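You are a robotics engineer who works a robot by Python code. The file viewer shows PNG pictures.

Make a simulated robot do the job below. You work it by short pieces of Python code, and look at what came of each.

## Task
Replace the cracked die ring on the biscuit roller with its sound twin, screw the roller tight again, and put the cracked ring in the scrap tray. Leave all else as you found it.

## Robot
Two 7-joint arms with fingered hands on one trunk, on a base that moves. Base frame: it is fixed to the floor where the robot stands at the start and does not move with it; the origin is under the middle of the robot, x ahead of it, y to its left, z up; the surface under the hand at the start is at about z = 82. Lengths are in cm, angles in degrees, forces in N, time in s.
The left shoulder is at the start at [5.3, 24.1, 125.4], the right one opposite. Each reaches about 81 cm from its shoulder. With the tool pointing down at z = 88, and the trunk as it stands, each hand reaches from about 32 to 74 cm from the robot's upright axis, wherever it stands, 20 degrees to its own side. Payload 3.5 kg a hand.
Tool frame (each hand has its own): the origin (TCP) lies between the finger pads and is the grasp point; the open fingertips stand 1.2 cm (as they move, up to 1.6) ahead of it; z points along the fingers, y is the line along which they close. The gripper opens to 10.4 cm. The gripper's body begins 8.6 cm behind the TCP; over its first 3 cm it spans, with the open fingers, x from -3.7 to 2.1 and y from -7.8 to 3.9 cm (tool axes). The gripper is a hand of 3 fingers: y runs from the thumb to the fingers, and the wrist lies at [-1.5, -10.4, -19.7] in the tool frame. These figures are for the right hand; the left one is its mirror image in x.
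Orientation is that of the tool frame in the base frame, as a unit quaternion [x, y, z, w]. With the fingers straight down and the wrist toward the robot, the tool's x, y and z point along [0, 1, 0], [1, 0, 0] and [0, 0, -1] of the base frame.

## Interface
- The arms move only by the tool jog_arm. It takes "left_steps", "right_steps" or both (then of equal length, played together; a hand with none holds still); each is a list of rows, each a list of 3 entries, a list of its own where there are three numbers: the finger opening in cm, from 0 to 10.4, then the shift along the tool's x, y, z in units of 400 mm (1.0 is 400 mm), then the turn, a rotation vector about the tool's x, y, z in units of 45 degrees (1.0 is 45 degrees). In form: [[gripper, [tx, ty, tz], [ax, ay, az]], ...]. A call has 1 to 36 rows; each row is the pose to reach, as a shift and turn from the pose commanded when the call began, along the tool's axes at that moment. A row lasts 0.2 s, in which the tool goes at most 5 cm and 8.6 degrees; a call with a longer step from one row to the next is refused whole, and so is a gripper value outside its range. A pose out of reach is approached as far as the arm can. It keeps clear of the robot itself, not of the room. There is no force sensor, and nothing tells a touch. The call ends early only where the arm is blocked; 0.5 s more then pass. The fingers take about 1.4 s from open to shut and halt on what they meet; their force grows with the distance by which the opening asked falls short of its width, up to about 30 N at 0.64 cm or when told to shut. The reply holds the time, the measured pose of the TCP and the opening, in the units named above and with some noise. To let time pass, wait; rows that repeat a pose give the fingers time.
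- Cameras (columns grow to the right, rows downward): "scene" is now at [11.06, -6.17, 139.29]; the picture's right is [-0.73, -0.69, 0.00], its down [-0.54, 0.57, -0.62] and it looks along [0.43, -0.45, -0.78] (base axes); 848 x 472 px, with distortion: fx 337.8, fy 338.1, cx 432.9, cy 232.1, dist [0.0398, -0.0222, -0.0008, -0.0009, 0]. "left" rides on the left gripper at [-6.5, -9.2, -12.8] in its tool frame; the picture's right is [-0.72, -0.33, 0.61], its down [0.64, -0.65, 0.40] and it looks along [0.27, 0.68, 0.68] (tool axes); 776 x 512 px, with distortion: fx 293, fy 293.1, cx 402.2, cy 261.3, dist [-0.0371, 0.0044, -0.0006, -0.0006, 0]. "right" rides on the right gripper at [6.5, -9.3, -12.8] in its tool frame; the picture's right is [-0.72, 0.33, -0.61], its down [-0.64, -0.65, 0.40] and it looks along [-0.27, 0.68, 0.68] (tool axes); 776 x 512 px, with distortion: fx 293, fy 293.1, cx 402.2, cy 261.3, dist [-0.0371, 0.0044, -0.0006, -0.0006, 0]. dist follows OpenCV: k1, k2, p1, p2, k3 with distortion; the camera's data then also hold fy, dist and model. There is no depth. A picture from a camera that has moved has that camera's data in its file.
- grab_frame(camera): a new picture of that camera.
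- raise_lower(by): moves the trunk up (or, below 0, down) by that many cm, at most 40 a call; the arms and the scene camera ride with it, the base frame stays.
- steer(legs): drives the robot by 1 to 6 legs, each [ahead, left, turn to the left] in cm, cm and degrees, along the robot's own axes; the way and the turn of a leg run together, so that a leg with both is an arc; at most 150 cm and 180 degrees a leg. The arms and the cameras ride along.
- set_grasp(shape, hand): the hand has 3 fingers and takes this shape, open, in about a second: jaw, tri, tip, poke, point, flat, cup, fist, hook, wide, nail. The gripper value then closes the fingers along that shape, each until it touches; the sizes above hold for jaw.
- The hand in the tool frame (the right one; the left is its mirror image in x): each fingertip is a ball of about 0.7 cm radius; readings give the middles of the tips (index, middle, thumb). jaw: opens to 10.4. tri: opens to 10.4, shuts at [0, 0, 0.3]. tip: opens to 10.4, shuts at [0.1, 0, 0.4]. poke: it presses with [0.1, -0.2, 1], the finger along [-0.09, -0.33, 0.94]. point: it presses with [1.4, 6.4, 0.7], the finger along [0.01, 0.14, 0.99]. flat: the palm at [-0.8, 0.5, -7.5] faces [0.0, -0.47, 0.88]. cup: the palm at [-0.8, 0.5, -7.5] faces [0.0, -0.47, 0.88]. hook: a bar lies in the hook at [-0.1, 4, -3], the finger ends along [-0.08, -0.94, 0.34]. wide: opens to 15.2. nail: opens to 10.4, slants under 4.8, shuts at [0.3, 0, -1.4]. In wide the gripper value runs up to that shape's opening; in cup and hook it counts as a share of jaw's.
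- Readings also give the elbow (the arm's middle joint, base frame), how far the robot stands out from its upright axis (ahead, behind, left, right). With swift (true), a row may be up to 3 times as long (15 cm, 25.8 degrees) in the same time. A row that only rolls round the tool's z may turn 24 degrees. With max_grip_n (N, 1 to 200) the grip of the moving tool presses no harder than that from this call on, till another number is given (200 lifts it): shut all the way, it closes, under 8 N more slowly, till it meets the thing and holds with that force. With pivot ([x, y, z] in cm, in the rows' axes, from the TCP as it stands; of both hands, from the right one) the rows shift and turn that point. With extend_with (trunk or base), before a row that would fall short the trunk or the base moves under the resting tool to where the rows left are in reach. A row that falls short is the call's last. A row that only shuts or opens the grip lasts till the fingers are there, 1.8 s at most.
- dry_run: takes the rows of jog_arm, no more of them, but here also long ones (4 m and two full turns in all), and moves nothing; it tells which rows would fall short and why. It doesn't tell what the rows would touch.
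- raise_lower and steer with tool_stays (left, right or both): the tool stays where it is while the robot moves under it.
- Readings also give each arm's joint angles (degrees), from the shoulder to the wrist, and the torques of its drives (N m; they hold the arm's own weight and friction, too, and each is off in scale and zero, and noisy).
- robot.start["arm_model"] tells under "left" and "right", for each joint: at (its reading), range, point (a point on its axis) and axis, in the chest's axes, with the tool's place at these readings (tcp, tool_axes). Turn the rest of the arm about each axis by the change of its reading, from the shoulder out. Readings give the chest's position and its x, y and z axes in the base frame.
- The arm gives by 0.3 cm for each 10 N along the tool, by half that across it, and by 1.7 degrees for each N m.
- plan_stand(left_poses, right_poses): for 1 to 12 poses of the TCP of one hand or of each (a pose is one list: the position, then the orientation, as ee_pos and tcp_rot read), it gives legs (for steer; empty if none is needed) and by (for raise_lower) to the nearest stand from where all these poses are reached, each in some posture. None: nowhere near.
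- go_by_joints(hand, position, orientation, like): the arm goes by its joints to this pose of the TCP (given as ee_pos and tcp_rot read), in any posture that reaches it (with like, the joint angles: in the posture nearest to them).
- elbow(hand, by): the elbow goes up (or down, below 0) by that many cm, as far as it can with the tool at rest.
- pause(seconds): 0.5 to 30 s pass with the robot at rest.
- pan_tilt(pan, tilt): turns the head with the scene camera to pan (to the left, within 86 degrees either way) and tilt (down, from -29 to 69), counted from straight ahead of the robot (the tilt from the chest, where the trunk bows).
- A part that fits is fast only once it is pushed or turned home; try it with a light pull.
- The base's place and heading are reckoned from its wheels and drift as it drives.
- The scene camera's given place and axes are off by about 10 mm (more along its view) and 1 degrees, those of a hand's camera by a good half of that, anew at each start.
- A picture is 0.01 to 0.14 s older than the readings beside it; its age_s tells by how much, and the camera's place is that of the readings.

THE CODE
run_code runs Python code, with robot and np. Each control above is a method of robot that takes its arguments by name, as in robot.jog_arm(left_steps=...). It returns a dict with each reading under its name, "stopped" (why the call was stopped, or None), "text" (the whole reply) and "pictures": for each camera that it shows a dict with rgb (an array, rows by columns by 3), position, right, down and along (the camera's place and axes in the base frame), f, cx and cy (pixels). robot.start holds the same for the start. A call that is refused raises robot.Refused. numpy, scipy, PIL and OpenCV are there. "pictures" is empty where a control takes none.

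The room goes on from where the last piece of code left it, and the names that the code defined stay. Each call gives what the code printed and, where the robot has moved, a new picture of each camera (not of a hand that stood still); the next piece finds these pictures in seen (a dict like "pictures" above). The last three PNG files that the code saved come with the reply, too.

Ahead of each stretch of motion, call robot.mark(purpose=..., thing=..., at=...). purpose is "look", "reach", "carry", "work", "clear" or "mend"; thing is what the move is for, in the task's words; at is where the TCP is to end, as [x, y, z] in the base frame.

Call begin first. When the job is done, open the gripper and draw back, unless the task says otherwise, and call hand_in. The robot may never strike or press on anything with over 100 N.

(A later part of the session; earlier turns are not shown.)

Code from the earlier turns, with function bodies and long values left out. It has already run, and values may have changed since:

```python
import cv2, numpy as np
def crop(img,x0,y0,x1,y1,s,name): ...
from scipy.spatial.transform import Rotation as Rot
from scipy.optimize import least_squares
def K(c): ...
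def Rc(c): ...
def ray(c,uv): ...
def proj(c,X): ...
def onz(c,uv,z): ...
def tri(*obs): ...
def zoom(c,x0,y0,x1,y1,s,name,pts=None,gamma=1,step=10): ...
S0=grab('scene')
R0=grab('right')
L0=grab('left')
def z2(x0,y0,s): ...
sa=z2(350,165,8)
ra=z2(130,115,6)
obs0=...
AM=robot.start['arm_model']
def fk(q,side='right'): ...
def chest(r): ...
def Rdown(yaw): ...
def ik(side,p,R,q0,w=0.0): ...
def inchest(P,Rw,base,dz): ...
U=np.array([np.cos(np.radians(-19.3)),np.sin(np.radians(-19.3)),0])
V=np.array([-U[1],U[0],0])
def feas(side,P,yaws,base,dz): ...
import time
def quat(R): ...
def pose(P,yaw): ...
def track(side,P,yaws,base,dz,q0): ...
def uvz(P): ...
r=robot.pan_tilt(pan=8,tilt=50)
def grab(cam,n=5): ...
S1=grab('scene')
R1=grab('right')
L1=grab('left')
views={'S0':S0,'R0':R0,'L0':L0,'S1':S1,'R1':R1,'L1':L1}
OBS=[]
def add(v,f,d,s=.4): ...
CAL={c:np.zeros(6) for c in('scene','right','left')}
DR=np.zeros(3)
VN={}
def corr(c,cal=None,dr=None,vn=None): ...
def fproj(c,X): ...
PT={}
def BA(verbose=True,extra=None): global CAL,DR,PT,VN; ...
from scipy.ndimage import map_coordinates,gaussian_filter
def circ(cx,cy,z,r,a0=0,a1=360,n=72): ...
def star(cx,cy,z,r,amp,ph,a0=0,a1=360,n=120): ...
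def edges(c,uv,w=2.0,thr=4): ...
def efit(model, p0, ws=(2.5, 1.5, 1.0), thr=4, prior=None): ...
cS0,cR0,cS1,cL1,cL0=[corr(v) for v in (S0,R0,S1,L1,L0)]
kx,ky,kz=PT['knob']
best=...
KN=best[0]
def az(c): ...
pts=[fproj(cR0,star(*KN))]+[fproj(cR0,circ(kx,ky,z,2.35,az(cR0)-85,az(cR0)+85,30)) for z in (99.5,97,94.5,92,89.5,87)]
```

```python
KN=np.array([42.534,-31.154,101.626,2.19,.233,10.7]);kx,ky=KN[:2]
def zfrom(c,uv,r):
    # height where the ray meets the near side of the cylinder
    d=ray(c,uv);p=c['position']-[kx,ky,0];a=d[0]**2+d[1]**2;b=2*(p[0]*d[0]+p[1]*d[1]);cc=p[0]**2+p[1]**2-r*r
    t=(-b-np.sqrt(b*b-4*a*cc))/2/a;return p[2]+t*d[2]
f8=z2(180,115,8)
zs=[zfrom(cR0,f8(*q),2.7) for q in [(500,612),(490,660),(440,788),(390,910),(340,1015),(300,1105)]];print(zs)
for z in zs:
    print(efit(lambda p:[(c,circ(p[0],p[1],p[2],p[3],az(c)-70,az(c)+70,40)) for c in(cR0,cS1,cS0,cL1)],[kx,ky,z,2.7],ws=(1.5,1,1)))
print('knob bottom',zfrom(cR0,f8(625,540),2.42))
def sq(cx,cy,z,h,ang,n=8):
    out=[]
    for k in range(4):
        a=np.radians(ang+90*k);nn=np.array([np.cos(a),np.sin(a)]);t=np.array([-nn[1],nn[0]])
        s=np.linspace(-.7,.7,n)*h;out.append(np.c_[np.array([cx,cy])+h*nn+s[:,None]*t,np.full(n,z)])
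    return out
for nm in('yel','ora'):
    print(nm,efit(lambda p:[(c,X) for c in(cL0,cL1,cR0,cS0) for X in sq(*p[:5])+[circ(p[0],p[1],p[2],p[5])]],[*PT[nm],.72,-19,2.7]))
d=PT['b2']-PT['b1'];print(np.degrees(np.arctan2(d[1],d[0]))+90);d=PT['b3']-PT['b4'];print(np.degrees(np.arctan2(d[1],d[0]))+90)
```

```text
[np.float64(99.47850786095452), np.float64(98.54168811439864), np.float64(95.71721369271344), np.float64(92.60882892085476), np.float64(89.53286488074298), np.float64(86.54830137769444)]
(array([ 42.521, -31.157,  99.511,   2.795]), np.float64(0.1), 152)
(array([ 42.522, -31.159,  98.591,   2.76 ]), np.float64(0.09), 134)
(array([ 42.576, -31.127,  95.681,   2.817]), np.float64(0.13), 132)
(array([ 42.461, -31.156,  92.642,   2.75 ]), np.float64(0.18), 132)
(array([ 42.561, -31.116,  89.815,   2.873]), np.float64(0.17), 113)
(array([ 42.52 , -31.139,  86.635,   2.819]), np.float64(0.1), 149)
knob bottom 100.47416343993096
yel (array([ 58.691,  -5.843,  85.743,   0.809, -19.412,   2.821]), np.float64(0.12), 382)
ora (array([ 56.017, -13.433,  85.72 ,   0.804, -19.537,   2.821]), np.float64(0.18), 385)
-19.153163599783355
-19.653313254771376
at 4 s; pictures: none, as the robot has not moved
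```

```python
from scipy.interpolate import PchipInterpolator
LAST=r
def meas(r,s): return np.array(r[s+'_ee_pos'],float),Rot.from_quat(r[s+'_tcp_rot']).as_matrix()
def yawof(R): return np.degrees(np.arctan2(R[1,1],R[0,1]))
def tiltof(R): return np.degrees(R[:2,2])
CMD={s:dict(p=meas(r,s)[0],R=Rdown(-19.3),yaw=-19.3,g=10.4) for s in('left','right')}
def torows(s,poses):
    c=CMD[s];rows=[]
    for p,R,g in poses:
        rows.append([float(np.clip(g,0,10.4)),(c['R'].T@(np.array(p)-c['p'])/40).tolist(),(np.degrees(Rot.from_matrix(c['R'].T@R).as_rotvec())/45).tolist()])
    return rows
def path(s,wps,v=3.5,w=7.5,n=None,ease=3,start=None):
    # wps: [x,y,z,yaw,grip]; smooth curve, eased at both ends
    c=CMD[s];W=np.array([list(start) if start is not None else [*c['p'],c['yaw'],c['g']]]+[list(x) for x in wps],float)
    vs=np.broadcast_to(v,(len(wps),))
    d=np.maximum(np.maximum(np.linalg.norm(np.diff(W[:,:3],axis=0),axis=1)/vs,abs(np.diff(W[:,3]))/w),1e-2)
    t=np.r_[0,np.cumsum(d)];f=PchipInterpolator(t,W)
    tt=np.linspace(0,t[-1],600);Q=f(tt)
    seg=np.clip(np.searchsorted(t,tt[1:])-1,0,len(wps)-1)
    dd=np.maximum(np.maximum(np.linalg.norm(np.diff(Q[:,:3],axis=0),axis=1)/vs[seg],abs(np.diff(Q[:,3]))/w),1e-6);S=np.r_[0,np.cumsum(dd)]
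    if n is None: n=int(np.ceil(S[-1]+ease*.67))
    k=np.arange(1,n+1);sp=np.minimum(1,np.minimum(k/ease,(n+1-k)/ease));u=np.cumsum(sp)/sp.sum()*S[-1]
    return f(np.interp(u,S,tt))
def topose(Q): return [(q[:3],Rdown(q[3]),q[4]) for q in Q]
def show(r,sides=('left','right')):
    print('t',r['clock'],'stopped',r['stopped'],'base',r['robot x, y, heading'],'chest',r['chest position'])
    for s in sides:
        p,R=meas(r,s)
        print(s,p,'d',p-CMD[s]['p'],'yaw %.2f'%yawof(R),'tilt',tiltof(R).round(2),'gap',r[s+'_finger_gap'],'tips',r[s+'_fingertips'],'\n   q',r[s+'_joint angles'],'tq',r[s+'_joint torques'],'elbow uvz',uvz(r[s+'_elbow']))
LOG=[]
def go(left=None,right=None,quiet=False,**kw):
    global LAST
    a={};Qs={'left':left,'right':right}
    for s,Q in Qs.items():
        if Q is not None: a[s+'_steps']=torows(s,topose(Q))
    r=robot.jog_arm(**a,**kw);LAST=r;LOG.append(r)
    for s,Q in Qs.items():
        if Q is not None: q=Q[-1];CMD[s]=dict(p=np.array(q[:3],float),R=Rdown(q[3]),yaw=float(q[3]),g=float(q[4]))
    if r['stopped']: print('STOPPED',r['text'])
    if not quiet: show(r,[s for s in Qs if Qs[s] is not None])
    return r
def dry(left=None,right=None):
    a={s+'_steps':torows(s,topose(Q)) for s,Q in(('left',left),('right',right)) if Q is not None}
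    print(robot.dry_run(**a)['text'])
def camat(s,p,yaw):
    c=dict(L1 if s=='left' else R1);p0,R0_=meas(r,s)
    pl=R0_.T@(c['position']-p0);Rl=R0_.T@Rc(c).T;R=Rdown(yaw)
    c['position']=np.array(p)+R@pl;c['right'],c['down'],c['along']=(R@Rl).T;c['name']='x';return corr(c)
for P_,y in [((47,-10,108),-45),((46,-11,106),-55),((48,-11,104),-60)]:
    c=camat('left',P_,y);print(P_,y,c['position'],fproj(c,[[kx,ky,101],[kx,ky,86],PT['yel'],PT['p3']]))
dry(right=[[kx,ky,108,-19.3,7],[kx,ky,101.8,-19.3,7],[kx,ky,101.8,40,7],[kx,ky,101.8,100,7],[kx,ky,101.8,130,7],[kx,ky,101.8,150,7]],left=[[46,-11,106,-45,8]]*6)
```

```text
(47, -10, 108) -45 [ 35.608  -8.173 121.335] [[557.39  113.689]
 [587.533 204.928]
 [431.806 381.961]
 [519.307 365.491]]
(46, -11, 106) -55 [ 35.098  -7.222 119.335] [[497.898 118.779]
 [543.592 205.321]
 [417.633 405.617]
 [503.628 373.297]]
(48, -11, 104) -60 [ 37.469  -6.286 117.335] [[491.424  97.929]
 [540.783 193.473]
 [424.163 416.339]
 [515.316 372.512]]
right hand would fall short: row 1, 2, 3, 4, 5, 6 (row 1: joint 4 at its end (1 is at the shoulder); short by 37.5 cm and 0.0 degrees; the last pose is in reach with the trunk moved by -30.0 cm; with extend_with the robot looks for a place from which the rows are in reach)
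left fingertips at the last pose, as now bent (base frame): [[49.7, -15.5, 105.7], [50.9, -14.4, 105.6], [41.8, -6.8, 105.8]]
right fingertips at the last pose, as now bent (base frame): [[37.1, -28.6, 101.5], [37.9, -27.1, 101.4], [47.5, -34.0, 101.6]]
at 4 s; pictures: scene
```

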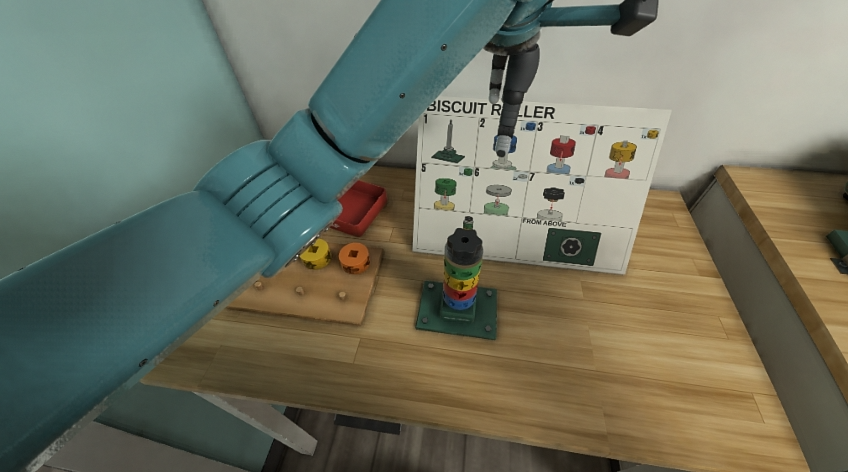

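```python
def W(u,v,z): return (u*U+v*V+np.array([0,0,z])).tolist()
print(uvz(CMD['right']['p']),uvz([kx,ky,0]))
for ymid in (-19.3,0,10):
    QR=path('right',[W(49,-52,109)+[ymid,9],W(53,-33,107.5)+[ymid,8],[kx,ky,105.5,-19.3,7]],v=4)
    QL=path('left',[[47,-18,112,-38,9],[47.5,-9,108,-45,8]],n=len(QR))
    print(len(QR))
    ext=[[kx,ky,101.8,-19.3,7],[kx,ky,101.8,40,7],[kx,ky,101.8,100,7],[kx,ky,101.8,130,7],[kx,ky,101.8,150,7]]
    dry(right=list(QR)+ext,left=list(QL)+[QL[-1]]*5)
```

```text
[ 37.4 -63.7 110.9] [ 50.4 -15.3   0. ]
16
right hand would fall short: row 12, 13, 14, 15, 16, 17, 18, 19, 20, 21 (row 12: joint 1, 2 at its end (1 is at the shoulder); short by 0.4 cm and 0.0 degrees; the last pose is in reach with the trunk moved by -30.0 cm; with extend_with the robot looks for a place from which the rows are in reach)
left fingertips at the last pose, as now bent (base frame): [[51.2, -13.5, 107.7], [52.4, -12.4, 107.6], [43.3, -4.8, 107.8]]
right fingertips at the last pose, as now bent (base frame): [[37.1, -28.6, 101.5], [37.9, -27.1, 101.4], [47.5, -34.0, 101.6]]
16
right hand would fall short: row 13, 14, 15, 16, 17, 18, 19, 20, 21 (row 13: joint 1, 2 at its end (1 is at the shoulder); short by 1.9 cm and 2.0 degrees; the last pose is in reach with the trunk moved by -30.0 cm; with extend_with the robot looks for a place from which the rows are in reach)
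left fingertips at the last pose, as now bent (base frame): [[51.2, -13.5, 107.7], [52.4, -12.4, 107.6], [43.3, -4.8, 107.8]]
right fingertips at the last pose, as now bent (base frame): [[37.1, -28.6, 101.5], [37.9, -27.1, 101.4], [47.5, -34.0, 101.6]]
17
right hand would fall short: row 14, 15, 16, 17, 18, 19, 20, 21, 22 (row 14: joint 1, 2 at its end (1 is at the shoulder); short by 2.5 cm and 5.0 degrees; the last pose is in reach with the trunk moved by -30.0 cm; with extend_with the robot looks for a place from which the rows are in reach)
left fingertips at the last pose, as now bent (base frame): [[51.2, -13.5, 107.7], [52.4, -12.4, 107.6], [43.3, -4.8, 107.8]]
right fingertips at the last pose, as now bent (base frame): [[37.1, -28.6, 101.5], [37.9, -27.1, 101.4], [47.5, -34.0, 101.6]]
at 4 s; pictures: scene
```

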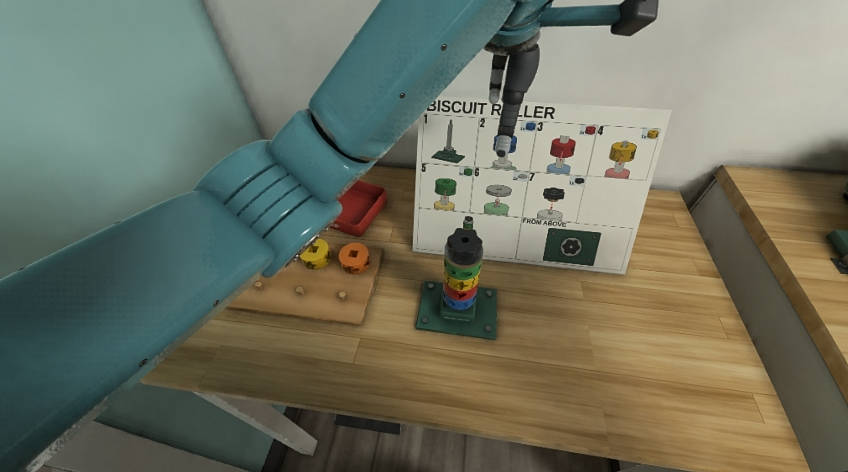

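```python
cp,cR1=chest(r)
def ikw(side,P,yaw,q0):
    return ik(side,cR1.T@(np.array(P)-cp),cR1.T@Rdown(yaw),np.array(q0,float))
def fkw(side,q):
    p,R,pts=fk(q,side);return cp+cR1@p,cR1@R,[cp+cR1@x for x in pts]
q0=np.array(r['right_joint angles'])
for P_,y in [([kx,ky,108],-19.3),([kx,ky,108],10.7)]:
    q1,e=ikw('right',P_,y,[55,20,-55,118,30,-100,50]);print(q1,e)
    for t in np.linspace(0,1,9):
        p,R,pts=fkw('right',q0+t*(q1-q0));print(uvz(p),R[:,2],uvz(pts[3]))
for zmid,ymid in ((98,-19.3),(95,10),(100,30),(92,-19.3)):
    QR=path('right',[W(50,-56,zmid)+[ymid,9],W(55,-35,zmid+3)+[ymid,8],W(52,-25,106)+[ymid*.5-9,7],[kx,ky,106,-19.3,7]],v=4)
    print(len(QR),zmid,ymid)
    dry(right=list(QR)+ext,left=[QL[-1]]*(len(QR)+5))
```

```text
[  78.004    8.831  -68.787  109.523   39.194 -111.      80.031] 0.0007144295789568241
[ 37.3 -63.7 110.9] [-0.     0.001 -1.   ] [  6.1 -67.8 112.1]
[ 39.7 -60.  106.7] [ 0.017  0.21  -0.978] [  8.9 -65.8 108.2]
[ 42.8 -54.2 103.8] [ 0.013  0.378 -0.926] [ 13.1 -63.4 105.3]
[ 46.1 -46.9 102.5] [-0.022  0.488 -0.873] [ 18.1 -60.5 103.7]
[ 48.6 -38.9 102.9] [-0.078  0.528 -0.846] [ 23.5 -57.3 103.6]
[ 50.  -31.  104.2] [-0.132  0.494 -0.86 ] [ 28.9 -53.8 105.1]
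[ 50.3 -24.1 105.7] [-0.153  0.388 -0.909] [ 33.6 -50.2 108.2]
[ 50.1 -18.7 107. ] [-0.113  0.218 -0.969] [ 37.2 -46.5 112.5]
[ 50.4 -15.3 108. ] [ 0.  0. -1.] [ 39.6 -42.9 117.5]
[  64.991   10.936  -52.952  112.435   38.969 -101.472   41.687] 0.0001477417600888431
[ 37.3 -63.7 110.9] [-0.     0.001 -1.   ] [  6.1 -67.8 112.1]
[ 39.5 -60.8 107. ] [ 0.017  0.148 -0.989] [  8.4 -66.  108.5]
[ 42.5 -56.1 104. ] [ 0.022  0.272 -0.962] [ 11.8 -63.7 105.5]
[ 45.7 -49.9 102.3] [ 0.006  0.359 -0.933] [ 16.1 -61.1 103.5]
[ 48.5 -42.6 102.1] [-0.027  0.398 -0.917] [ 20.8 -58.1 102.8]
[ 50.5 -34.9 103.1] [-0.063  0.381 -0.922] [ 25.7 -54.9 103.3]
[ 51.3 -27.5 104.8] [-0.083  0.306 -0.948] [ 30.2 -51.4 105.1]
[ 51.2 -20.8 106.6] [-0.067  0.176 -0.982] [ 34.2 -47.9 108. ]
[ 50.4 -15.3 108. ] [ 0. -0. -1.] [ 37.3 -44.4 111.9]
19 98 -19.3
every row is in reach
left fingertips at the last pose, as now bent (base frame): [[51.2, -13.5, 107.7], [52.4, -12.4, 107.6], [43.3, -4.8, 107.8]]
right fingertips at the last pose, as now bent (base frame): [[37.1, -28.6, 101.5], [37.9, -27.1, 101.4], [47.5, -34.0, 101.6]]
20 95 10
every row is in reach
left fingertips at the last pose, as now bent (base frame): [[51.2, -13.5, 107.7], [52.4, -12.4, 107.6], [43.3, -4.8, 107.8]]
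right fingertips at the last pose, as now bent (base frame): [[37.1, -28.6, 101.5], [37.9, -27.1, 101.4], [47.5, -34.0, 101.6]]
22 100 30
every row is in reach
left fingertips at the last pose, as now bent (base frame): [[51.2, -13.5, 107.7], [52.4, -12.4, 107.6], [43.3, -4.8, 107.8]]
right fingertips at the last pose, as now bent (base frame): [[37.1, -28.6, 101.5], [37.9, -27.1, 101.4], [47.5, -34.0, 101.6]]
21 92 -19.3
every row is in reach
left fingertips at the last pose, as now bent (base frame): [[51.2, -13.5, 107.7], [52.4, -12.4, 107.6], [43.3, -4.8, 107.8]]
right fingertips at the last pose, as now bent (base frame): [[37.1, -28.6, 101.5], [37.9, -27.1, 101.4], [47.5, -34.0, 101.6]]
at 4 s; pictures: scene
```

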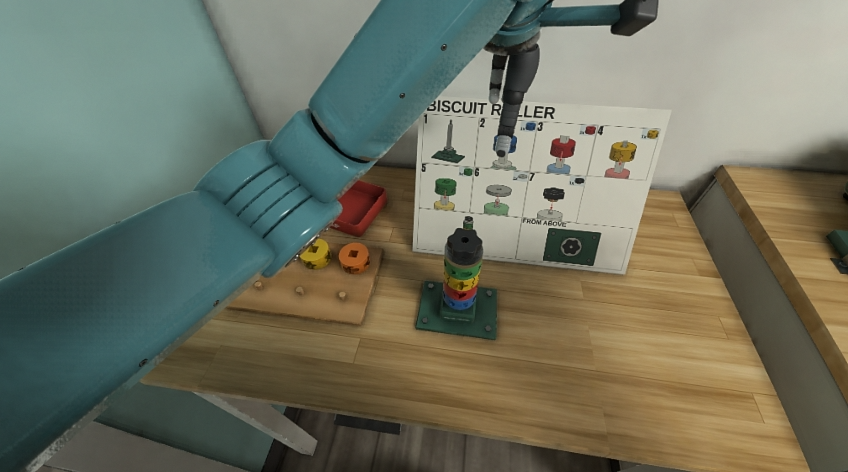

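```python
def dry(left=None,right=None,pr=True):
    a={s+'_steps':torows(s,topose(Q)) for s,Q in(('left',left),('right',right)) if Q is not None}
    t=robot.dry_run(**a)['text']
    if pr: print(t.split('\n')[0])
    return 'every row is in reach' in t
for zmid,ymid in ((102,-10),(100,-10),(98,-19.3)):
    QR=path('right',[W(49,-54,zmid)+[ymid,9],W(53,-34,zmid+2)+[ymid,8],W(51.5,-24,105.5)+[ymid*.5-9.6,7],[kx,ky,106,-19.3,6.6]],v=4)
    QL=path('left',[[47,-18,112,-38,9],[47.5,-9,108,-45,8]],n=len(QR))
    if dry(right=list(QR)+ext,left=list(QL)+[QL[-1]]*5): break
print(zmid,ymid,len(QR),np.linalg.norm(QR[:,:3]-QL[:,:3],axis=1).min())
robot.mark(purpose="reach",thing="star knob of the biscuit roller",at=[kx,ky,106])
r2=go(left=QL,right=QR)
```

```text
every row is in reach
102 -10 17 22.791684272997465
STOPPED clock: 7.4
left_ee_pos: [46.91, -11.71, 109.17]
left_tcp_rot: [0.919, 0.394, 0.0, -0.001]
left_finger_gap: 8.03
left_shape: jaw
left_fingertips: [[-0.54, 4.85, 0.45], [1.12, 4.81, 0.32], [0.01, -4.8, 0.3]]
left_joint angles: [64.2, 60.4, -46.2, 131.1, 66.1, -82.6, 37.4]
left_joint torques: [8.36, 3.95, 5.78, 0.35, -0.36, 0.62, -0.11]
left_elbow: [34.9, 22.06, 118.92]
right_ee_pos: [41.01, -36.43, 105.77]
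right_tcp_rot: [0.8, 0.6, -0.002, 0.0]
right_finger_gap: 6.73
right_shape: jaw
right_fingertips: [[0.64, 4.04, 0.37], [-1.03, 4.08, 0.42], [0.07, -4.11, 0.31]]
right_joint angles: [67.8, 17.6, -61.4, 117.2, 33.9, -109.8, 69.1]
right_joint torques: [16.31, -0.21, 6.1, 2.27, -0.45, 0.33, 0.28]
right_elbow: [19.86, -57.22, 113.12]
left joints allow a turn about the tool's z of: [210.0, -150.0]
right joints allow a turn about the tool's z of: [130.0, -220.0]
trunk travel left (down, up): [-35.1, 40.3]
robot x, y, heading: [-0.85, -17.97, -19.3]
stands out: [52.8, 24.0, 56.4, 37.4]
chest position: [2.38, -18.71, 125.57]
chest axes: [[0.9404, -0.328, -0.09], [0.3294, 0.9442, 0.0008], [0.0847, -0.0304, 0.9959]]
head pan, tilt: [7.9, 49.9]
stopped in row 16 (left hand): the arm was blocked; the commanded pose is now the measured one
t 7.4 stopped stopped in row 16 (left hand): the arm was blocked; the commanded pose is now the measured one base [-0.85, -17.97, -19.3] chest [2.38, -18.71, 125.57]
left [ 46.91 -11.71 109.17] d [-0.59 -2.71  1.17] yaw -43.59 tilt [-0.05  0.11] gap 8.03 tips [[-0.54, 4.85, 0.45], [1.12, 4.81, 0.32], [0.01, -4.8, 0.3]] 
   q [64.2, 60.4, -46.2, 131.1, 66.1, -82.6, 37.4] tq [8.36, 3.95, 5.78, 0.35, -0.36, 0.62, -0.11] elbow uvz [ 25.6  32.4 118.9]
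right [ 41.01 -36.43 105.77] d [-1.524 -5.276 -0.23 ] yaw -16.26 tilt [-0.18 -0.14] gap 6.73 tips [[0.64, 4.04, 0.37], [-1.03, 4.08, 0.42], [0.07, -4.11, 0.31]] 
   q [67.8, 17.6, -61.4, 117.2, 33.9, -109.8, 69.1] tq [16.31, -0.21, 6.1, 2.27, -0.45, 0.33, 0.28] elbow uvz [ 37.7 -47.4 113.1]
at 7 s; pictures: scene, right, left
```

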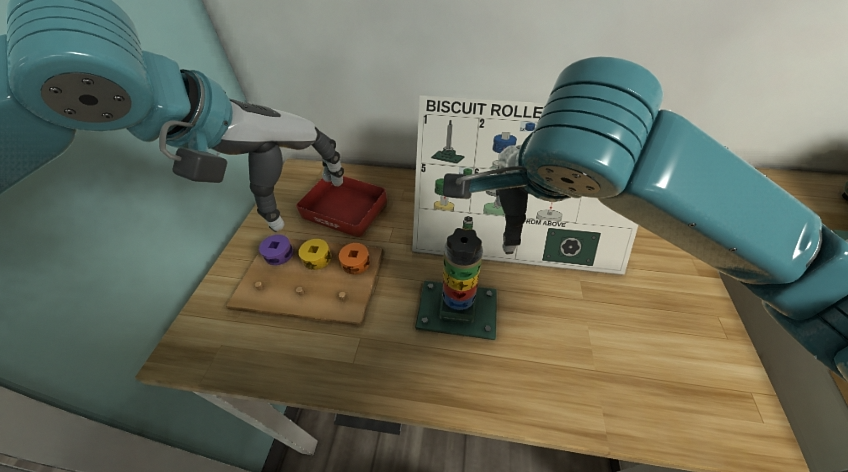

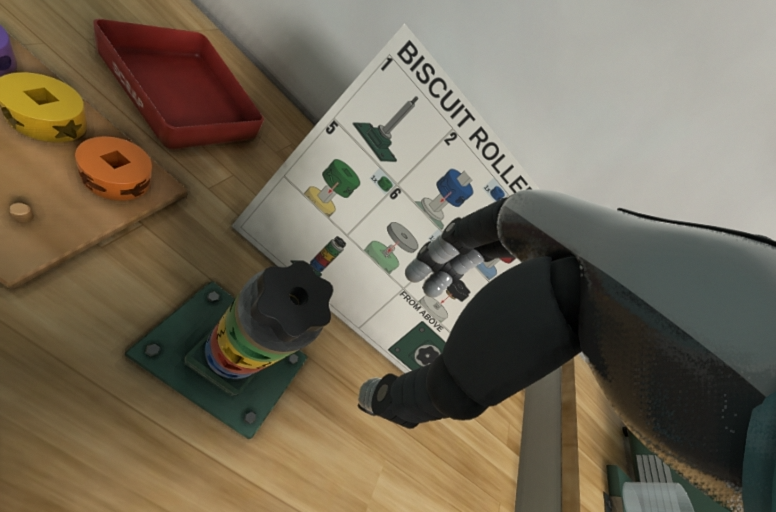

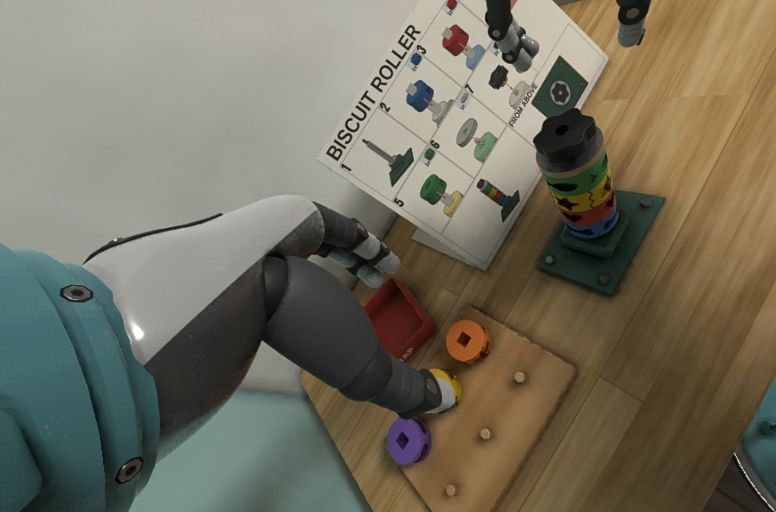

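```python
def resync(r):
    for s in('left','right'):
        p,R=meas(r,s);CMD[s].update(p=p,R=R,yaw=yawof(R))
resync(r2);CMD['left']['g']=8;CMD['right']['g']=6.7
S2=grab('scene');R2=grab('right');L2=grab('left')
for k,v in(('S2',S2),('R2',R2),('L2',L2)): v['name']=k;v['ep']=1;views[k]=v
def ikel(side,P,yaw,q0,ez):
    lim=np.array(AM[side]['range']);lo,hi=lim[:,0]+2,lim[:,1]-2;R=Rdown(yaw)
    def f(q):
        pp,RR,pts=fkw(side,q)
        return np.r_[pp-P,10*Rot.from_matrix(RR@R.T).as_rotvec(),.03*(pts[3][2]-ez)]
    s=least_squares(f,np.clip(q0,lo+.01,hi-.01),bounds=(lo,hi),max_nfev=60);return s.x,np.linalg.norm(s.fun[:6]),fkw(side,s.x)[2][3]
q=np.array(r2['left_joint angles'])
for ez in (115,110,105,100,95):
    q,e,el=ikel('left',CMD['left']['p'],CMD['left']['yaw'],q,ez);print(ez,q.round(0),e.round(2),uvz(el))
def simik(side,q,Q):
    out=[]
    for x in Q:
        for it in range(3):
            p,R,pts=fkw(side,q);J=np.zeros((6,7))
            for i in range(7):
                d=np.zeros(7);d[i]=.01;p2,R2_,_=fkw(side,q+d);J[:,i]=np.r_[p2-p,Rot.from_matrix(R2_@R.T).as_rotvec()]/.01
            q=q+np.linalg.pinv(J)@np.r_[x[:3]-p,Rot.from_matrix(Rdown(x[3])@R.T).as_rotvec()]
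        out.append((q,fkw(side,q)[2][3]))
    return out
o=simik('left',np.array(r['left_joint angles']),QL)
for qq,el in o[9:]: print(qq.round(0),uvz(el))
o=simik('right',np.array(r['right_joint angles']),QR)
for qq,el in o[12:]: print(qq.round(0),uvz(el))
```

```text
115 [ 55.  54. -34. 131.  63. -90.  34.] 0.0 [ 26.3  30.7 115. ]
110 [  46.   43.  -20.  131.   57. -102.   27.] 0.0 [ 27.3  26.9 110. ]
105 [  42.   31.  -11.  131.   50. -113.   19.] 0.0 [ 28.2  22.1 106.1]
100 [  42.   31.  -11.  131.   50. -113.   19.] 0.02 [ 28.2  22.1 106.1]
95 [  42.   31.  -11.  131.   50. -113.   19.] 0.03 [ 28.2  22.  106. ]
[  56.   18.  -25.  124.   38. -120.   31.] [ 34.4  15.5 109.1]
[  53.   21.  -22.  126.   41. -119.   29.] [ 33.4  17.1 108.4]
[  51.   24.  -19.  128.   43. -118.   26.] [ 32.2  18.6 107.8]
[  47.   27.  -16.  130.   46. -116.   23.] [ 30.8  20.  107.2]
[  44.   29.  -12.  130.   48. -114.   20.] [ 29.2  21.4 106.5]
[  40.   32.   -9.  131.   51. -112.   17.] [ 27.6  22.7 106. ]
[  38.   33.   -6.  131.   52. -111.   15.] [ 26.4  23.5 105.6]
[  36.   34.   -5.  131.   53. -110.   13.] [ 25.9  23.8 105.5]
[  56.   23.  -46.  122.   30. -109.   52.] [ 33.7 -50.9 108.9]
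[  58.   16.  -50.  119.   26. -113.   57.] [ 35.1 -47.3 109.1]
[  60.    9.  -54.  115.   23. -116.   61.] [ 36.1 -43.6 109.5]
[  61.    5.  -56.  112.   21. -117.   63.] [ 36.4 -41.1 109.9]
[  62.    2.  -57.  110.   20. -117.   64.] [ 36.6 -39.9 110.2]
at 7 s; pictures: none, as the robot has not moved
```

```python
def jac(side,q):
    m=AM[side];T=np.eye(4);ax=[];pt=[]
    for i in range(7):
        a=np.array(m['axis'][i]);a=a/np.linalg.norm(a);p=np.array(m['point'][i])
        pt.append(cp+cR1@(T[:3,:3]@p+T[:3,3]));ax.append(cR1@T[:3,:3]@a)
        R=Rot.from_rotvec(a*np.radians(q[i]-m['at'][i])).as_matrix()
        Ti=np.eye(4);Ti[:3,:3]=R;Ti[:3,3]=p-R@p;T=T@Ti
    P=cp+cR1@(T[:3,:3]@np.array(m['tcp'])+T[:3,3]);R=cR1@T[:3,:3]@np.array(m['tool_axes']).T
    J=np.array([np.r_[np.cross(a,P-p),a] for a,p in zip(ax,pt)]).T*np.pi/180
    return P,R,pt,J
def simik(side,q,Q,mar=2,soft=0,zone=15):
    out=[];lim=np.array(AM[side]['range']);q=np.array(q,float)
    for x in Q:
        for it in range(3):
            p,R,pts,J=jac(side,q)
            q=q+np.linalg.pinv(J)@np.r_[x[:3]-p,Rot.from_matrix(Rdown(x[3])@R.T).as_rotvec()]
            nv=np.linalg.svd(J)[2][-1]
            vio=np.maximum(lim[:,0]+mar-q,0)-np.maximum(q-lim[:,1]+mar,0)
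            i=abs(vio).argmax()
            if abs(vio[i])>0 and it<2: q=q+nv*np.clip(vio[i]/nv[i],-15,15)
            if soft and it==0:
                g=np.maximum(lim[:,0]+zone-q,0)-np.maximum(q-lim[:,1]+zone,0);q=q+soft*nv*(nv@g)
        out.append((q,jac(side,q)[2][3]))
    return out
for mar,soft,zone in((2,0,15),(5,0,15),(2,.5,20),(2,1,30)):
    o=simik('left',r['left_joint angles'],QL,mar,soft,zone);print(mar,soft,zone,'L',o[13][0].round(0),uvz(o[13][1]))
    o=simik('right',r['right_joint angles'],QR,mar,soft,zone);print('   R',o[13][0].round(0),uvz(o[13][1]))
print(QL[12:],QR[12:])
```

```text
2 0 15 L [ 52.  46. -27. 130.  59. -99.  32.] [ 27.9  28.  112.3]
   R [  58.   17.  -50.  119.   27. -113.   57.] [ 35.2 -47.4 109.3]
5 0 15 L [ 56.  51. -34. 130.  62. -93.  35.] [ 27.5  29.7 114.7]
   R [  63.   20.  -56.  119.   32. -110.   63.] [ 36.  -49.  111.3]
2 0.5 20 L [ 61.  55. -40. 130.  64. -89.  37.] [ 27.1  30.8 116.7]
   R [  61.   18.  -53.  119.   29. -111.   60.] [ 35.6 -48.2 110.3]
2 1 30 L [ 83.  64. -67. 130.  69. -75.  43.] [ 26.   33.  123.3]
   R [-76. 152.  80. 119.  57. -80.  92.] [ 38.1 -52.8 129.4]
[[ 47.078 -14.237 110.646 -41.094   8.62 ]
 [ 47.175 -12.462 109.816 -42.47    8.42 ]
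 [ 47.315 -10.721 108.925 -43.768   8.212]
 [ 47.433  -9.572 108.31  -44.596   8.071]
 [ 47.5    -9.    108.    -45.      8.   ]] [[ 40.176 -42.432 105.17  -13.025   7.238]
 [ 40.88  -38.668 105.583 -15.113   6.937]
 [ 41.685 -34.909 105.852 -17.137   6.732]
 [ 42.247 -32.405 105.969 -18.565   6.634]
 [ 42.534 -31.154 106.    -19.3     6.6  ]]
at 7 s; pictures: none, as the robot has not moved
```

```python
def gray(c):
    if 'gr' not in c: c['gr']=gaussian_filter((c['rgb']/255.).mean(-1)**.7,.4).astype(np.float32)
    return c['gr']
def ortho(c,P,e1,e2,h,res,col=False):
    s=np.arange(-round(h/res),round(h/res)+1)*res;A,B=np.meshgrid(s,s)
    X=np.array(P)+A.reshape(-1,1)*e1+B.reshape(-1,1)*e2;uv=fproj(c,X).astype(np.float32)
    H,Wd=c['rgb'].shape[:2];front=((X-c['position'])@c['along']).min()>1
    ok=front and uv.min()>1 and uv[:,0].max()<Wd-2 and uv[:,1].max()<H-2
    im=cv2.remap(c['rgb'] if col else gray(c),uv[:,0].reshape(A.shape),uv[:,1].reshape(A.shape),cv2.INTER_CUBIC)
    return im,ok
def match(ca,cb,P,e1,e2,h=1.2,sr=.6,res=.05,thr=.88):
    a,ok=ortho(ca,P,e1,e2,h,res);b,ok2=ortho(cb,P,e1,e2,h+sr,res)
    if not(ok and ok2): return None
    a=gaussian_filter(a,1.2);b=gaussian_filter(b,1.2)
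    M=cv2.matchTemplate(b,a,cv2.TM_CCOEFF_NORMED);j,i=np.unravel_index(M.argmax(),M.shape)
    if M.max()<thr or min(i,j)<1 or max(i,j)>=len(M)-1: return None
    g=np.array([M[j,i+1]-M[j,i-1],M[j+1,i]-M[j-1,i]])/2
    xy=(M[j+1,i+1]+M[j-1,i-1]-M[j+1,i-1]-M[j-1,i+1])/4
    H=np.array([[M[j,i+1]+M[j,i-1]-2*M[j,i],xy],[xy,M[j+1,i]+M[j-1,i]-2*M[j,i]]])
    if np.linalg.eigvalsh(-H).min()<.002: return None
    d=(np.array([i,j])-np.linalg.solve(H,g)-(len(M)-1)/2)*res
    return fproj(cb,np.array(P)+d[0]*e1+d[1]*e2)[0]
EX,EY=np.array([1.,0,0]),np.array([0,1.,0])
# board plane
cS1,cL1,cR2,cL2=[corr(v) for v in(S1,L1,R2,L2)]
TL,_=tri((corr(S0),(278,83)),(corr(R0),(394,36)),(cR2,(405,24)),(cL2,(317,157)));print(TL)
BP=np.array([PT[k] for k in('fa1','fa2','fa3','fa4')]+[TL]);bc_=BP.mean(0);bn=np.linalg.svd(BP-bc_)[2][2]
be1=np.cross(bn,[0,0,1.]);be1/=np.linalg.norm(be1);be2=np.cross(bn,be1);print(bn)
def onplane(c,uv,p,n): d=ray(c,uv);return c['position']+d*((p-c['position'])@n)/(d@n)
FE={}
mask=np.zeros((472,848),np.uint8);cv2.fillPoly(mask,[np.array([[290,88],[478,45],[497,170],[425,195],[420,170],[375,175],[340,228]])],255)
for i,uv in enumerate(cv2.goodFeaturesToTrack(gray(S0),26,.05,15,mask=mask)[:,0]):
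    FE['B_%d'%i]=('S0',onplane(corr(S0),uv,bc_,bn),be1,be2,1.6)
for k in('b1','b2','b3','b4'): FE[k]=('S1',PT[k],EX,EY,.75)
for k in('p1','p2','p3'): FE[k]=('L0',PT[k],EX,EY,.65)
for k in('pur','yel','ora'): FE[k]=('L0',PT[k],EX,EY,1.5)
FE['fa']=('L1',PT['fa'],be1,be2,2)
for k in FE:
    if k[:2]=='B_':
        v,P_=FE[k][:2];OBS.append((v,k,fproj(corr(views[v]),P_)[0],.35))
def automatch(vn,skip=()):
    have={o[1] for o in OBS if o[0]==vn};n=[]
    for k,(v,P_,e1,e2,h) in FE.items():
        if k in have or k in skip: continue
        ca=corr(views[v])
        if k in PT:
            uv=[o[2] for o in OBS if o[0]==v and o[1]==k][0];P_=onplane(ca,uv,PT[k],np.cross(e1,e2))
        m=match(ca,corr(views[vn]),P_,e1,e2,h)
        if m is not None: OBS.append((vn,k,m,.35 if k[:2]=='B_' else .5));n.append(k)
    print(vn,len(n),[k for k in n if k[:2]!='B_'])
for vn in('R0','L0','S1','R1','L1','R2','L2'): automatch(vn)
for vn in('R2','L2'):
    c=corr(views[vn]);p,e,n=efit(lambda p:[(c,star(p[0],p[1],*KN[2:]))],KN[:2],ws=(5,3,1.5,1));print(p,e,n)
    OBS.append((vn,'knob',fproj(c,[*p,KN[2]])[0],.3))
t=time.time();BA();print(time.time()-t)
```

```text
[ 71.041 -30.383 108.354]
[ 0.823 -0.288 -0.49 ]
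R0 20 []
L0 2 []
S1 23 ['fa']
R1 8 []
L1 20 []
R2 1 ['b4']
L2 28 ['b4', 'p2', 'p3', 'pur', 'ora', 'fa']
[ 42.584 -31.625] 0.37 55
[ 42.739 -31.455] 0.12 115
cost 27.613885446492972 487 210
{'scene': array([ 0.773,  0.013,  0.397, -0.204,  0.218,  1.754]), 'right': array([ 0.005,  0.441,  0.327, -0.364, -0.128,  0.272]), 'left': array([ 0.117,  0.408,  0.31 ,  0.022, -0.217, -0.827])} [-0.037 -0.113 -0.148] sd [0.129 0.124 0.104 0.133 0.217 0.228 0.132 0.103 0.096 0.189 0.149 0.205
 0.107 0.112 0.096 0.18  0.149 0.203 0.074 0.089 0.089]
b1 [ 40.743 -24.966  83.151] [0.114 0.109 0.285]
b2 [ 37.063 -35.311  83.154] [0.119 0.114 0.285]
b3 [ 43.633 -37.688  83.153] [0.119 0.115 0.284]
b4 [ 47.417 -27.369  83.15 ] [0.117 0.11  0.285]
bc [ 42.553 -13.815  83.069] [0.122 0.114 0.312]
bc2 [ 58.198 -19.48   83.102] [0.158 0.123 0.339]
bc3 [51.079  9.532 82.917] [0.188 0.165 0.428]
fa [ 48.41  -55.345  86.405] [0.14  0.132 0.288]
fa1 [ 50.811 -52.178  88.436] [0.142 0.128 0.292]
fa2 [ 48.276 -59.318  88.426] [0.146 0.136 0.291]
fa3 [ 46.01  -58.48   84.268] [0.147 0.137 0.295]
fa4 [ 48.607 -51.379  84.232] [0.14  0.128 0.293]
knob [ 42.218 -31.322 101.863] [0.108 0.105 0.271]
ora [ 55.7   -13.858  86.143] [0.118 0.102 0.292]
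p1 [53.569  3.88  84.418] [0.129 0.112 0.292]
p2 [50.873 -3.639 84.424] [0.12  0.103 0.292]
p3 [ 48.125 -11.14   84.421] [0.115 0.101 0.291]
pc1 [ 39.915 -23.213  82.392] [0.164 0.143 0.375]
pc2 [ 35.251 -36.166  82.214] [0.17  0.141 0.424]
pc3 [ 44.425 -39.438  82.587] [0.244 0.157 0.466]
pur [61.107  1.179 86.139] [0.133 0.109 0.293]
yel [58.404 -6.336 86.14 ] [0.124 0.106 0.292]
L0 11 rms 0.17 []
L1 30 rms 0.12 []
L2 29 rms 0.12 []
R0 40 rms 0.13 []
R1 14 rms 0.09 []
R2 2 rms 0.2 []
S0 44 rms 0.18 []
S1 33 rms 0.11 []
2.899116277694702
at 7 s; pictures: none, as the robot has not moved
```

```python
c=corr(R2);print(R2['position'],r2['pictures']['right']['position'],R2['sd'],R2['age_s'],r2['pictures']['right']['age_s'])
pts=np.vstack([fproj(c,np.array(list(PT.values()))),fproj(c,star(*PT['knob'],*KN[3:]))])
zoom(R2,0,0,520,450,2,'a.png',pts=pts,gamma=.7,step=20)
zoom(R2,120,250,350,445,5,'b.png',pts=pts,gamma=.7)
print(np.abs(R2['rgb'].astype(float)-r2['pictures']['right']['rgb']).mean())
```

```text
Traceback (most recent call last):
  File "code23", line 2, in <module>
    c=corr(R2);print(R2['position'],r2['pictures']['right']['position'],R2['sd'],R2['age_s'],r2['pictures']['right']['age_s'])
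                                    ~~~~~~~~~~~~~~^^^^^^^^^
KeyError: 'right'
at 7 s; pictures: none, as the robot has not moved
```

```python
c=corr(R2);print(R2['position'],seen['right']['position'] if 'right' in seen else None,R2['sd'],R2['age_s'])
pts=np.vstack([fproj(c,np.array(list(PT.values()))),fproj(c,star(*PT['knob'],*KN[3:]))])
zoom(R2,0,0,520,450,2,'a.png',pts=pts,gamma=.7,step=20)
zoom(R2,120,250,350,445,5,'b.png',pts=pts,gamma=.7)
print(camat('right',*[meas(r2,'right')[0],-16.26])['position'],c['position'])
```

```text
[ 34.25 -27.7  118.49] [ 34.25 -27.7  118.49] [0. 0. 0.] 0.046
[ 34.207 -27.333 118.246] [ 34.466 -27.464 118.132]
at 7 s; pictures: a.png, b.png
```

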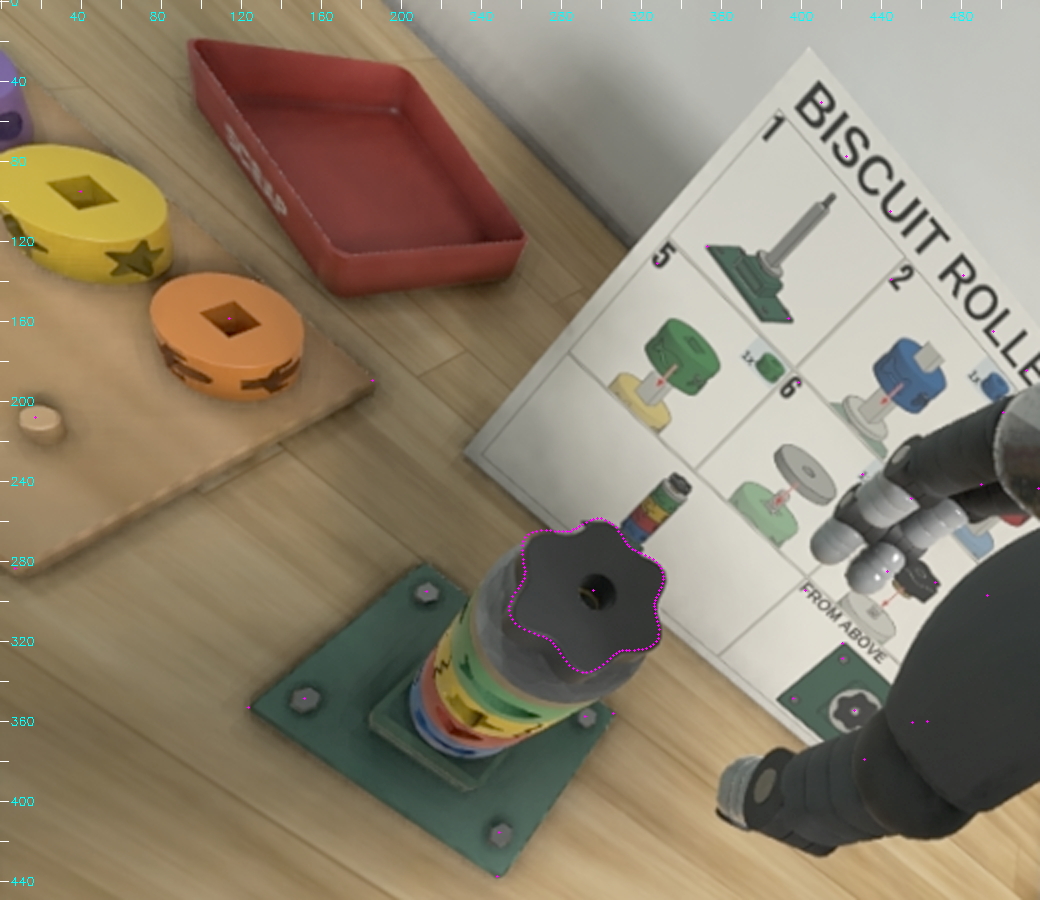

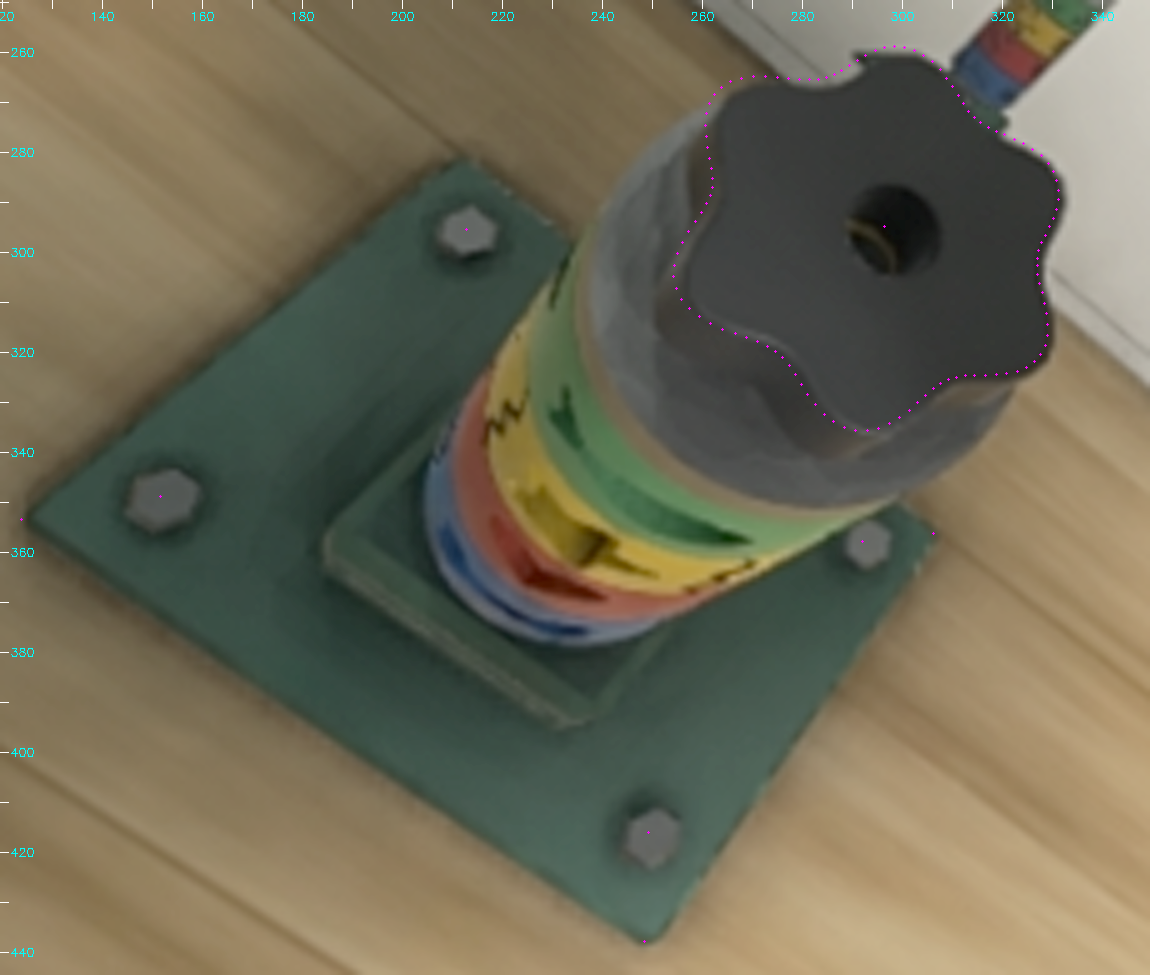

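```python
OBS=[o for o in OBS if not(o[0]=='R2' and o[1]=='knob')]
OBS.append(('R2','knob',z2(120,250,5)(894,229),.3))
automatch('R2');BA(False);automatch('R2');BA()
for k,v in VN.items(): print(k,v)
for nm,c,rr in(('R0',R0,robot.start),('L0',L0,robot.start),('R1',R1,r),('L1',L1,r),('R2',R2,r2),('L2',L2,r2)):
    p,R=meas(rr,c['cam']);print(nm,R.T@(c['position']-p),(R.T@Rc(c).T)[:,2],(R.T@Rc(c).T)[:,0])
```

```text
R2 13 ['ora']
R2 0 []
cost 30.218701958370982 513 210
{'scene': array([ 0.805,  0.023,  0.422, -0.209,  0.233,  1.755]), 'right': array([ 0.027,  0.494,  0.341, -0.439, -0.149,  0.241]), 'left': array([ 0.164,  0.412,  0.336,  0.015, -0.214, -0.842])} [-0.024 -0.146 -0.158] sd [0.128 0.119 0.103 0.131 0.216 0.228 0.115 0.093 0.089 0.188 0.147 0.203
 0.104 0.106 0.093 0.179 0.148 0.203 0.069 0.081 0.078]
b1 [ 40.739 -24.993  83.232] [0.114 0.107 0.281]
b2 [ 37.059 -35.317  83.235] [0.118 0.111 0.281]
b3 [ 43.618 -37.697  83.234] [0.118 0.111 0.281]
b4 [ 47.389 -27.339  83.234] [0.116 0.106 0.281]
bc [ 42.568 -13.846  83.112] [0.121 0.113 0.309]
bc2 [ 58.192 -19.516  83.165] [0.157 0.121 0.334]
bc3 [51.109  9.482 82.951] [0.185 0.165 0.424]
fa [ 48.372 -55.325  86.491] [0.138 0.124 0.284]
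fa1 [ 50.772 -52.165  88.519] [0.14  0.121 0.289]
fa2 [ 48.235 -59.291  88.511] [0.144 0.128 0.288]
fa3 [ 45.975 -58.454  84.36 ] [0.144 0.129 0.291]
fa4 [ 48.574 -51.367  84.318] [0.139 0.122 0.289]
knob [ 42.206 -31.332 101.906] [0.107 0.102 0.269]
ora [ 55.703 -13.907  86.186] [0.117 0.1   0.286]
p1 [53.592  3.831 84.458] [0.126 0.111 0.287]
p2 [50.891 -3.681 84.464] [0.118 0.102 0.287]
p3 [ 48.138 -11.175  84.461] [0.114 0.1   0.287]
pc1 [ 39.925 -23.238  82.447] [0.164 0.141 0.373]
pc2 [ 35.255 -36.171  82.279] [0.168 0.138 0.423]
pc3 [ 44.415 -39.444  82.658] [0.244 0.154 0.463]
pur [61.121  1.127 86.183] [0.13  0.108 0.287]
yel [58.411 -6.38  86.184] [0.122 0.105 0.286]
L0 11 rms 0.18 []
L1 30 rms 0.13 []
L2 29 rms 0.11 []
R0 40 rms 0.13 []
R1 14 rms 0.09 []
R2 15 rms 0.11 []
S0 44 rms 0.18 []
S1 33 rms 0.11 []
L0 [-0.015 -0.018  0.015 -0.009  0.008  0.002]
L1 [ 0.013  0.025 -0.009  0.018  0.013 -0.004]
L2 [ 0.009  0.009  0.008 -0.009 -0.023 -0.007]
R0 [-0.026  0.066  0.012  0.023  0.011  0.001]
R1 [ 0.01   0.038  0.009  0.005 -0.008  0.011]
R2 [ 0.017 -0.084 -0.007 -0.032 -0.005 -0.009]
S0 [ 0.01  -0.032 -0.017 -0.007  0.003 -0.009]
S1 [ 0.     0.032  0.023  0.006 -0.002  0.012]
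R0 [  6.458  -9.008 -12.668] [-0.269  0.684  0.678] [-0.718  0.327 -0.615]
L0 [ -6.65  -9.26 -12.69] [0.269 0.683 0.679] [-0.72  -0.325  0.613]
R1 [  6.557  -9.228 -12.833] [-0.269  0.681  0.681] [-0.72   0.327 -0.611]
L1 [ -6.599  -9.179 -12.78 ] [0.27  0.683 0.679] [-0.719 -0.326  0.614]
R2 [  6.447  -8.965 -12.719] [-0.27   0.685  0.677] [-0.719  0.325 -0.615]
L2 [ -6.4    -9.136 -12.838] [0.268 0.683 0.679] [-0.72  -0.326  0.612]
at 7 s; pictures: none, as the robot has not moved
```

```python
def ball(c,P,rad=.7,n=40):
    d=np.array(P)-c['position'];L=np.linalg.norm(d);d/=L;a=np.cross(d,[0,0,1.]);a/=np.linalg.norm(a);b=np.cross(d,a)
    t=np.linspace(0,2*np.pi,n);return np.array(P)+rad*(np.outer(np.cos(t),a)+np.outer(np.sin(t),b))
def tipsw(rr,s):
    p,R=meas(rr,s);return p+np.array(rr[s+'_fingertips'])@R.T
def ballpts(c,rr,ss=('left','right')): return np.vstack([fproj(c,ball(c,P)) for s in ss for P in tipsw(rr,s)])
c=corr(R2);zoom(R2,345,230,495,430,5,'a.png',pts=ballpts(c,r2,['right']),gamma=.7)
c=corr(L2);zoom(L2,480,0,670,90,6,'b.png',pts=ballpts(c,r2,['right']),gamma=.7)
c=corr(L2);zoom(L2,340,230,480,430,5,'c.png',pts=ballpts(c,r2,['left']),gamma=.7)
```

```text
at 7 s; pictures: a.png, b.png, c.png
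```

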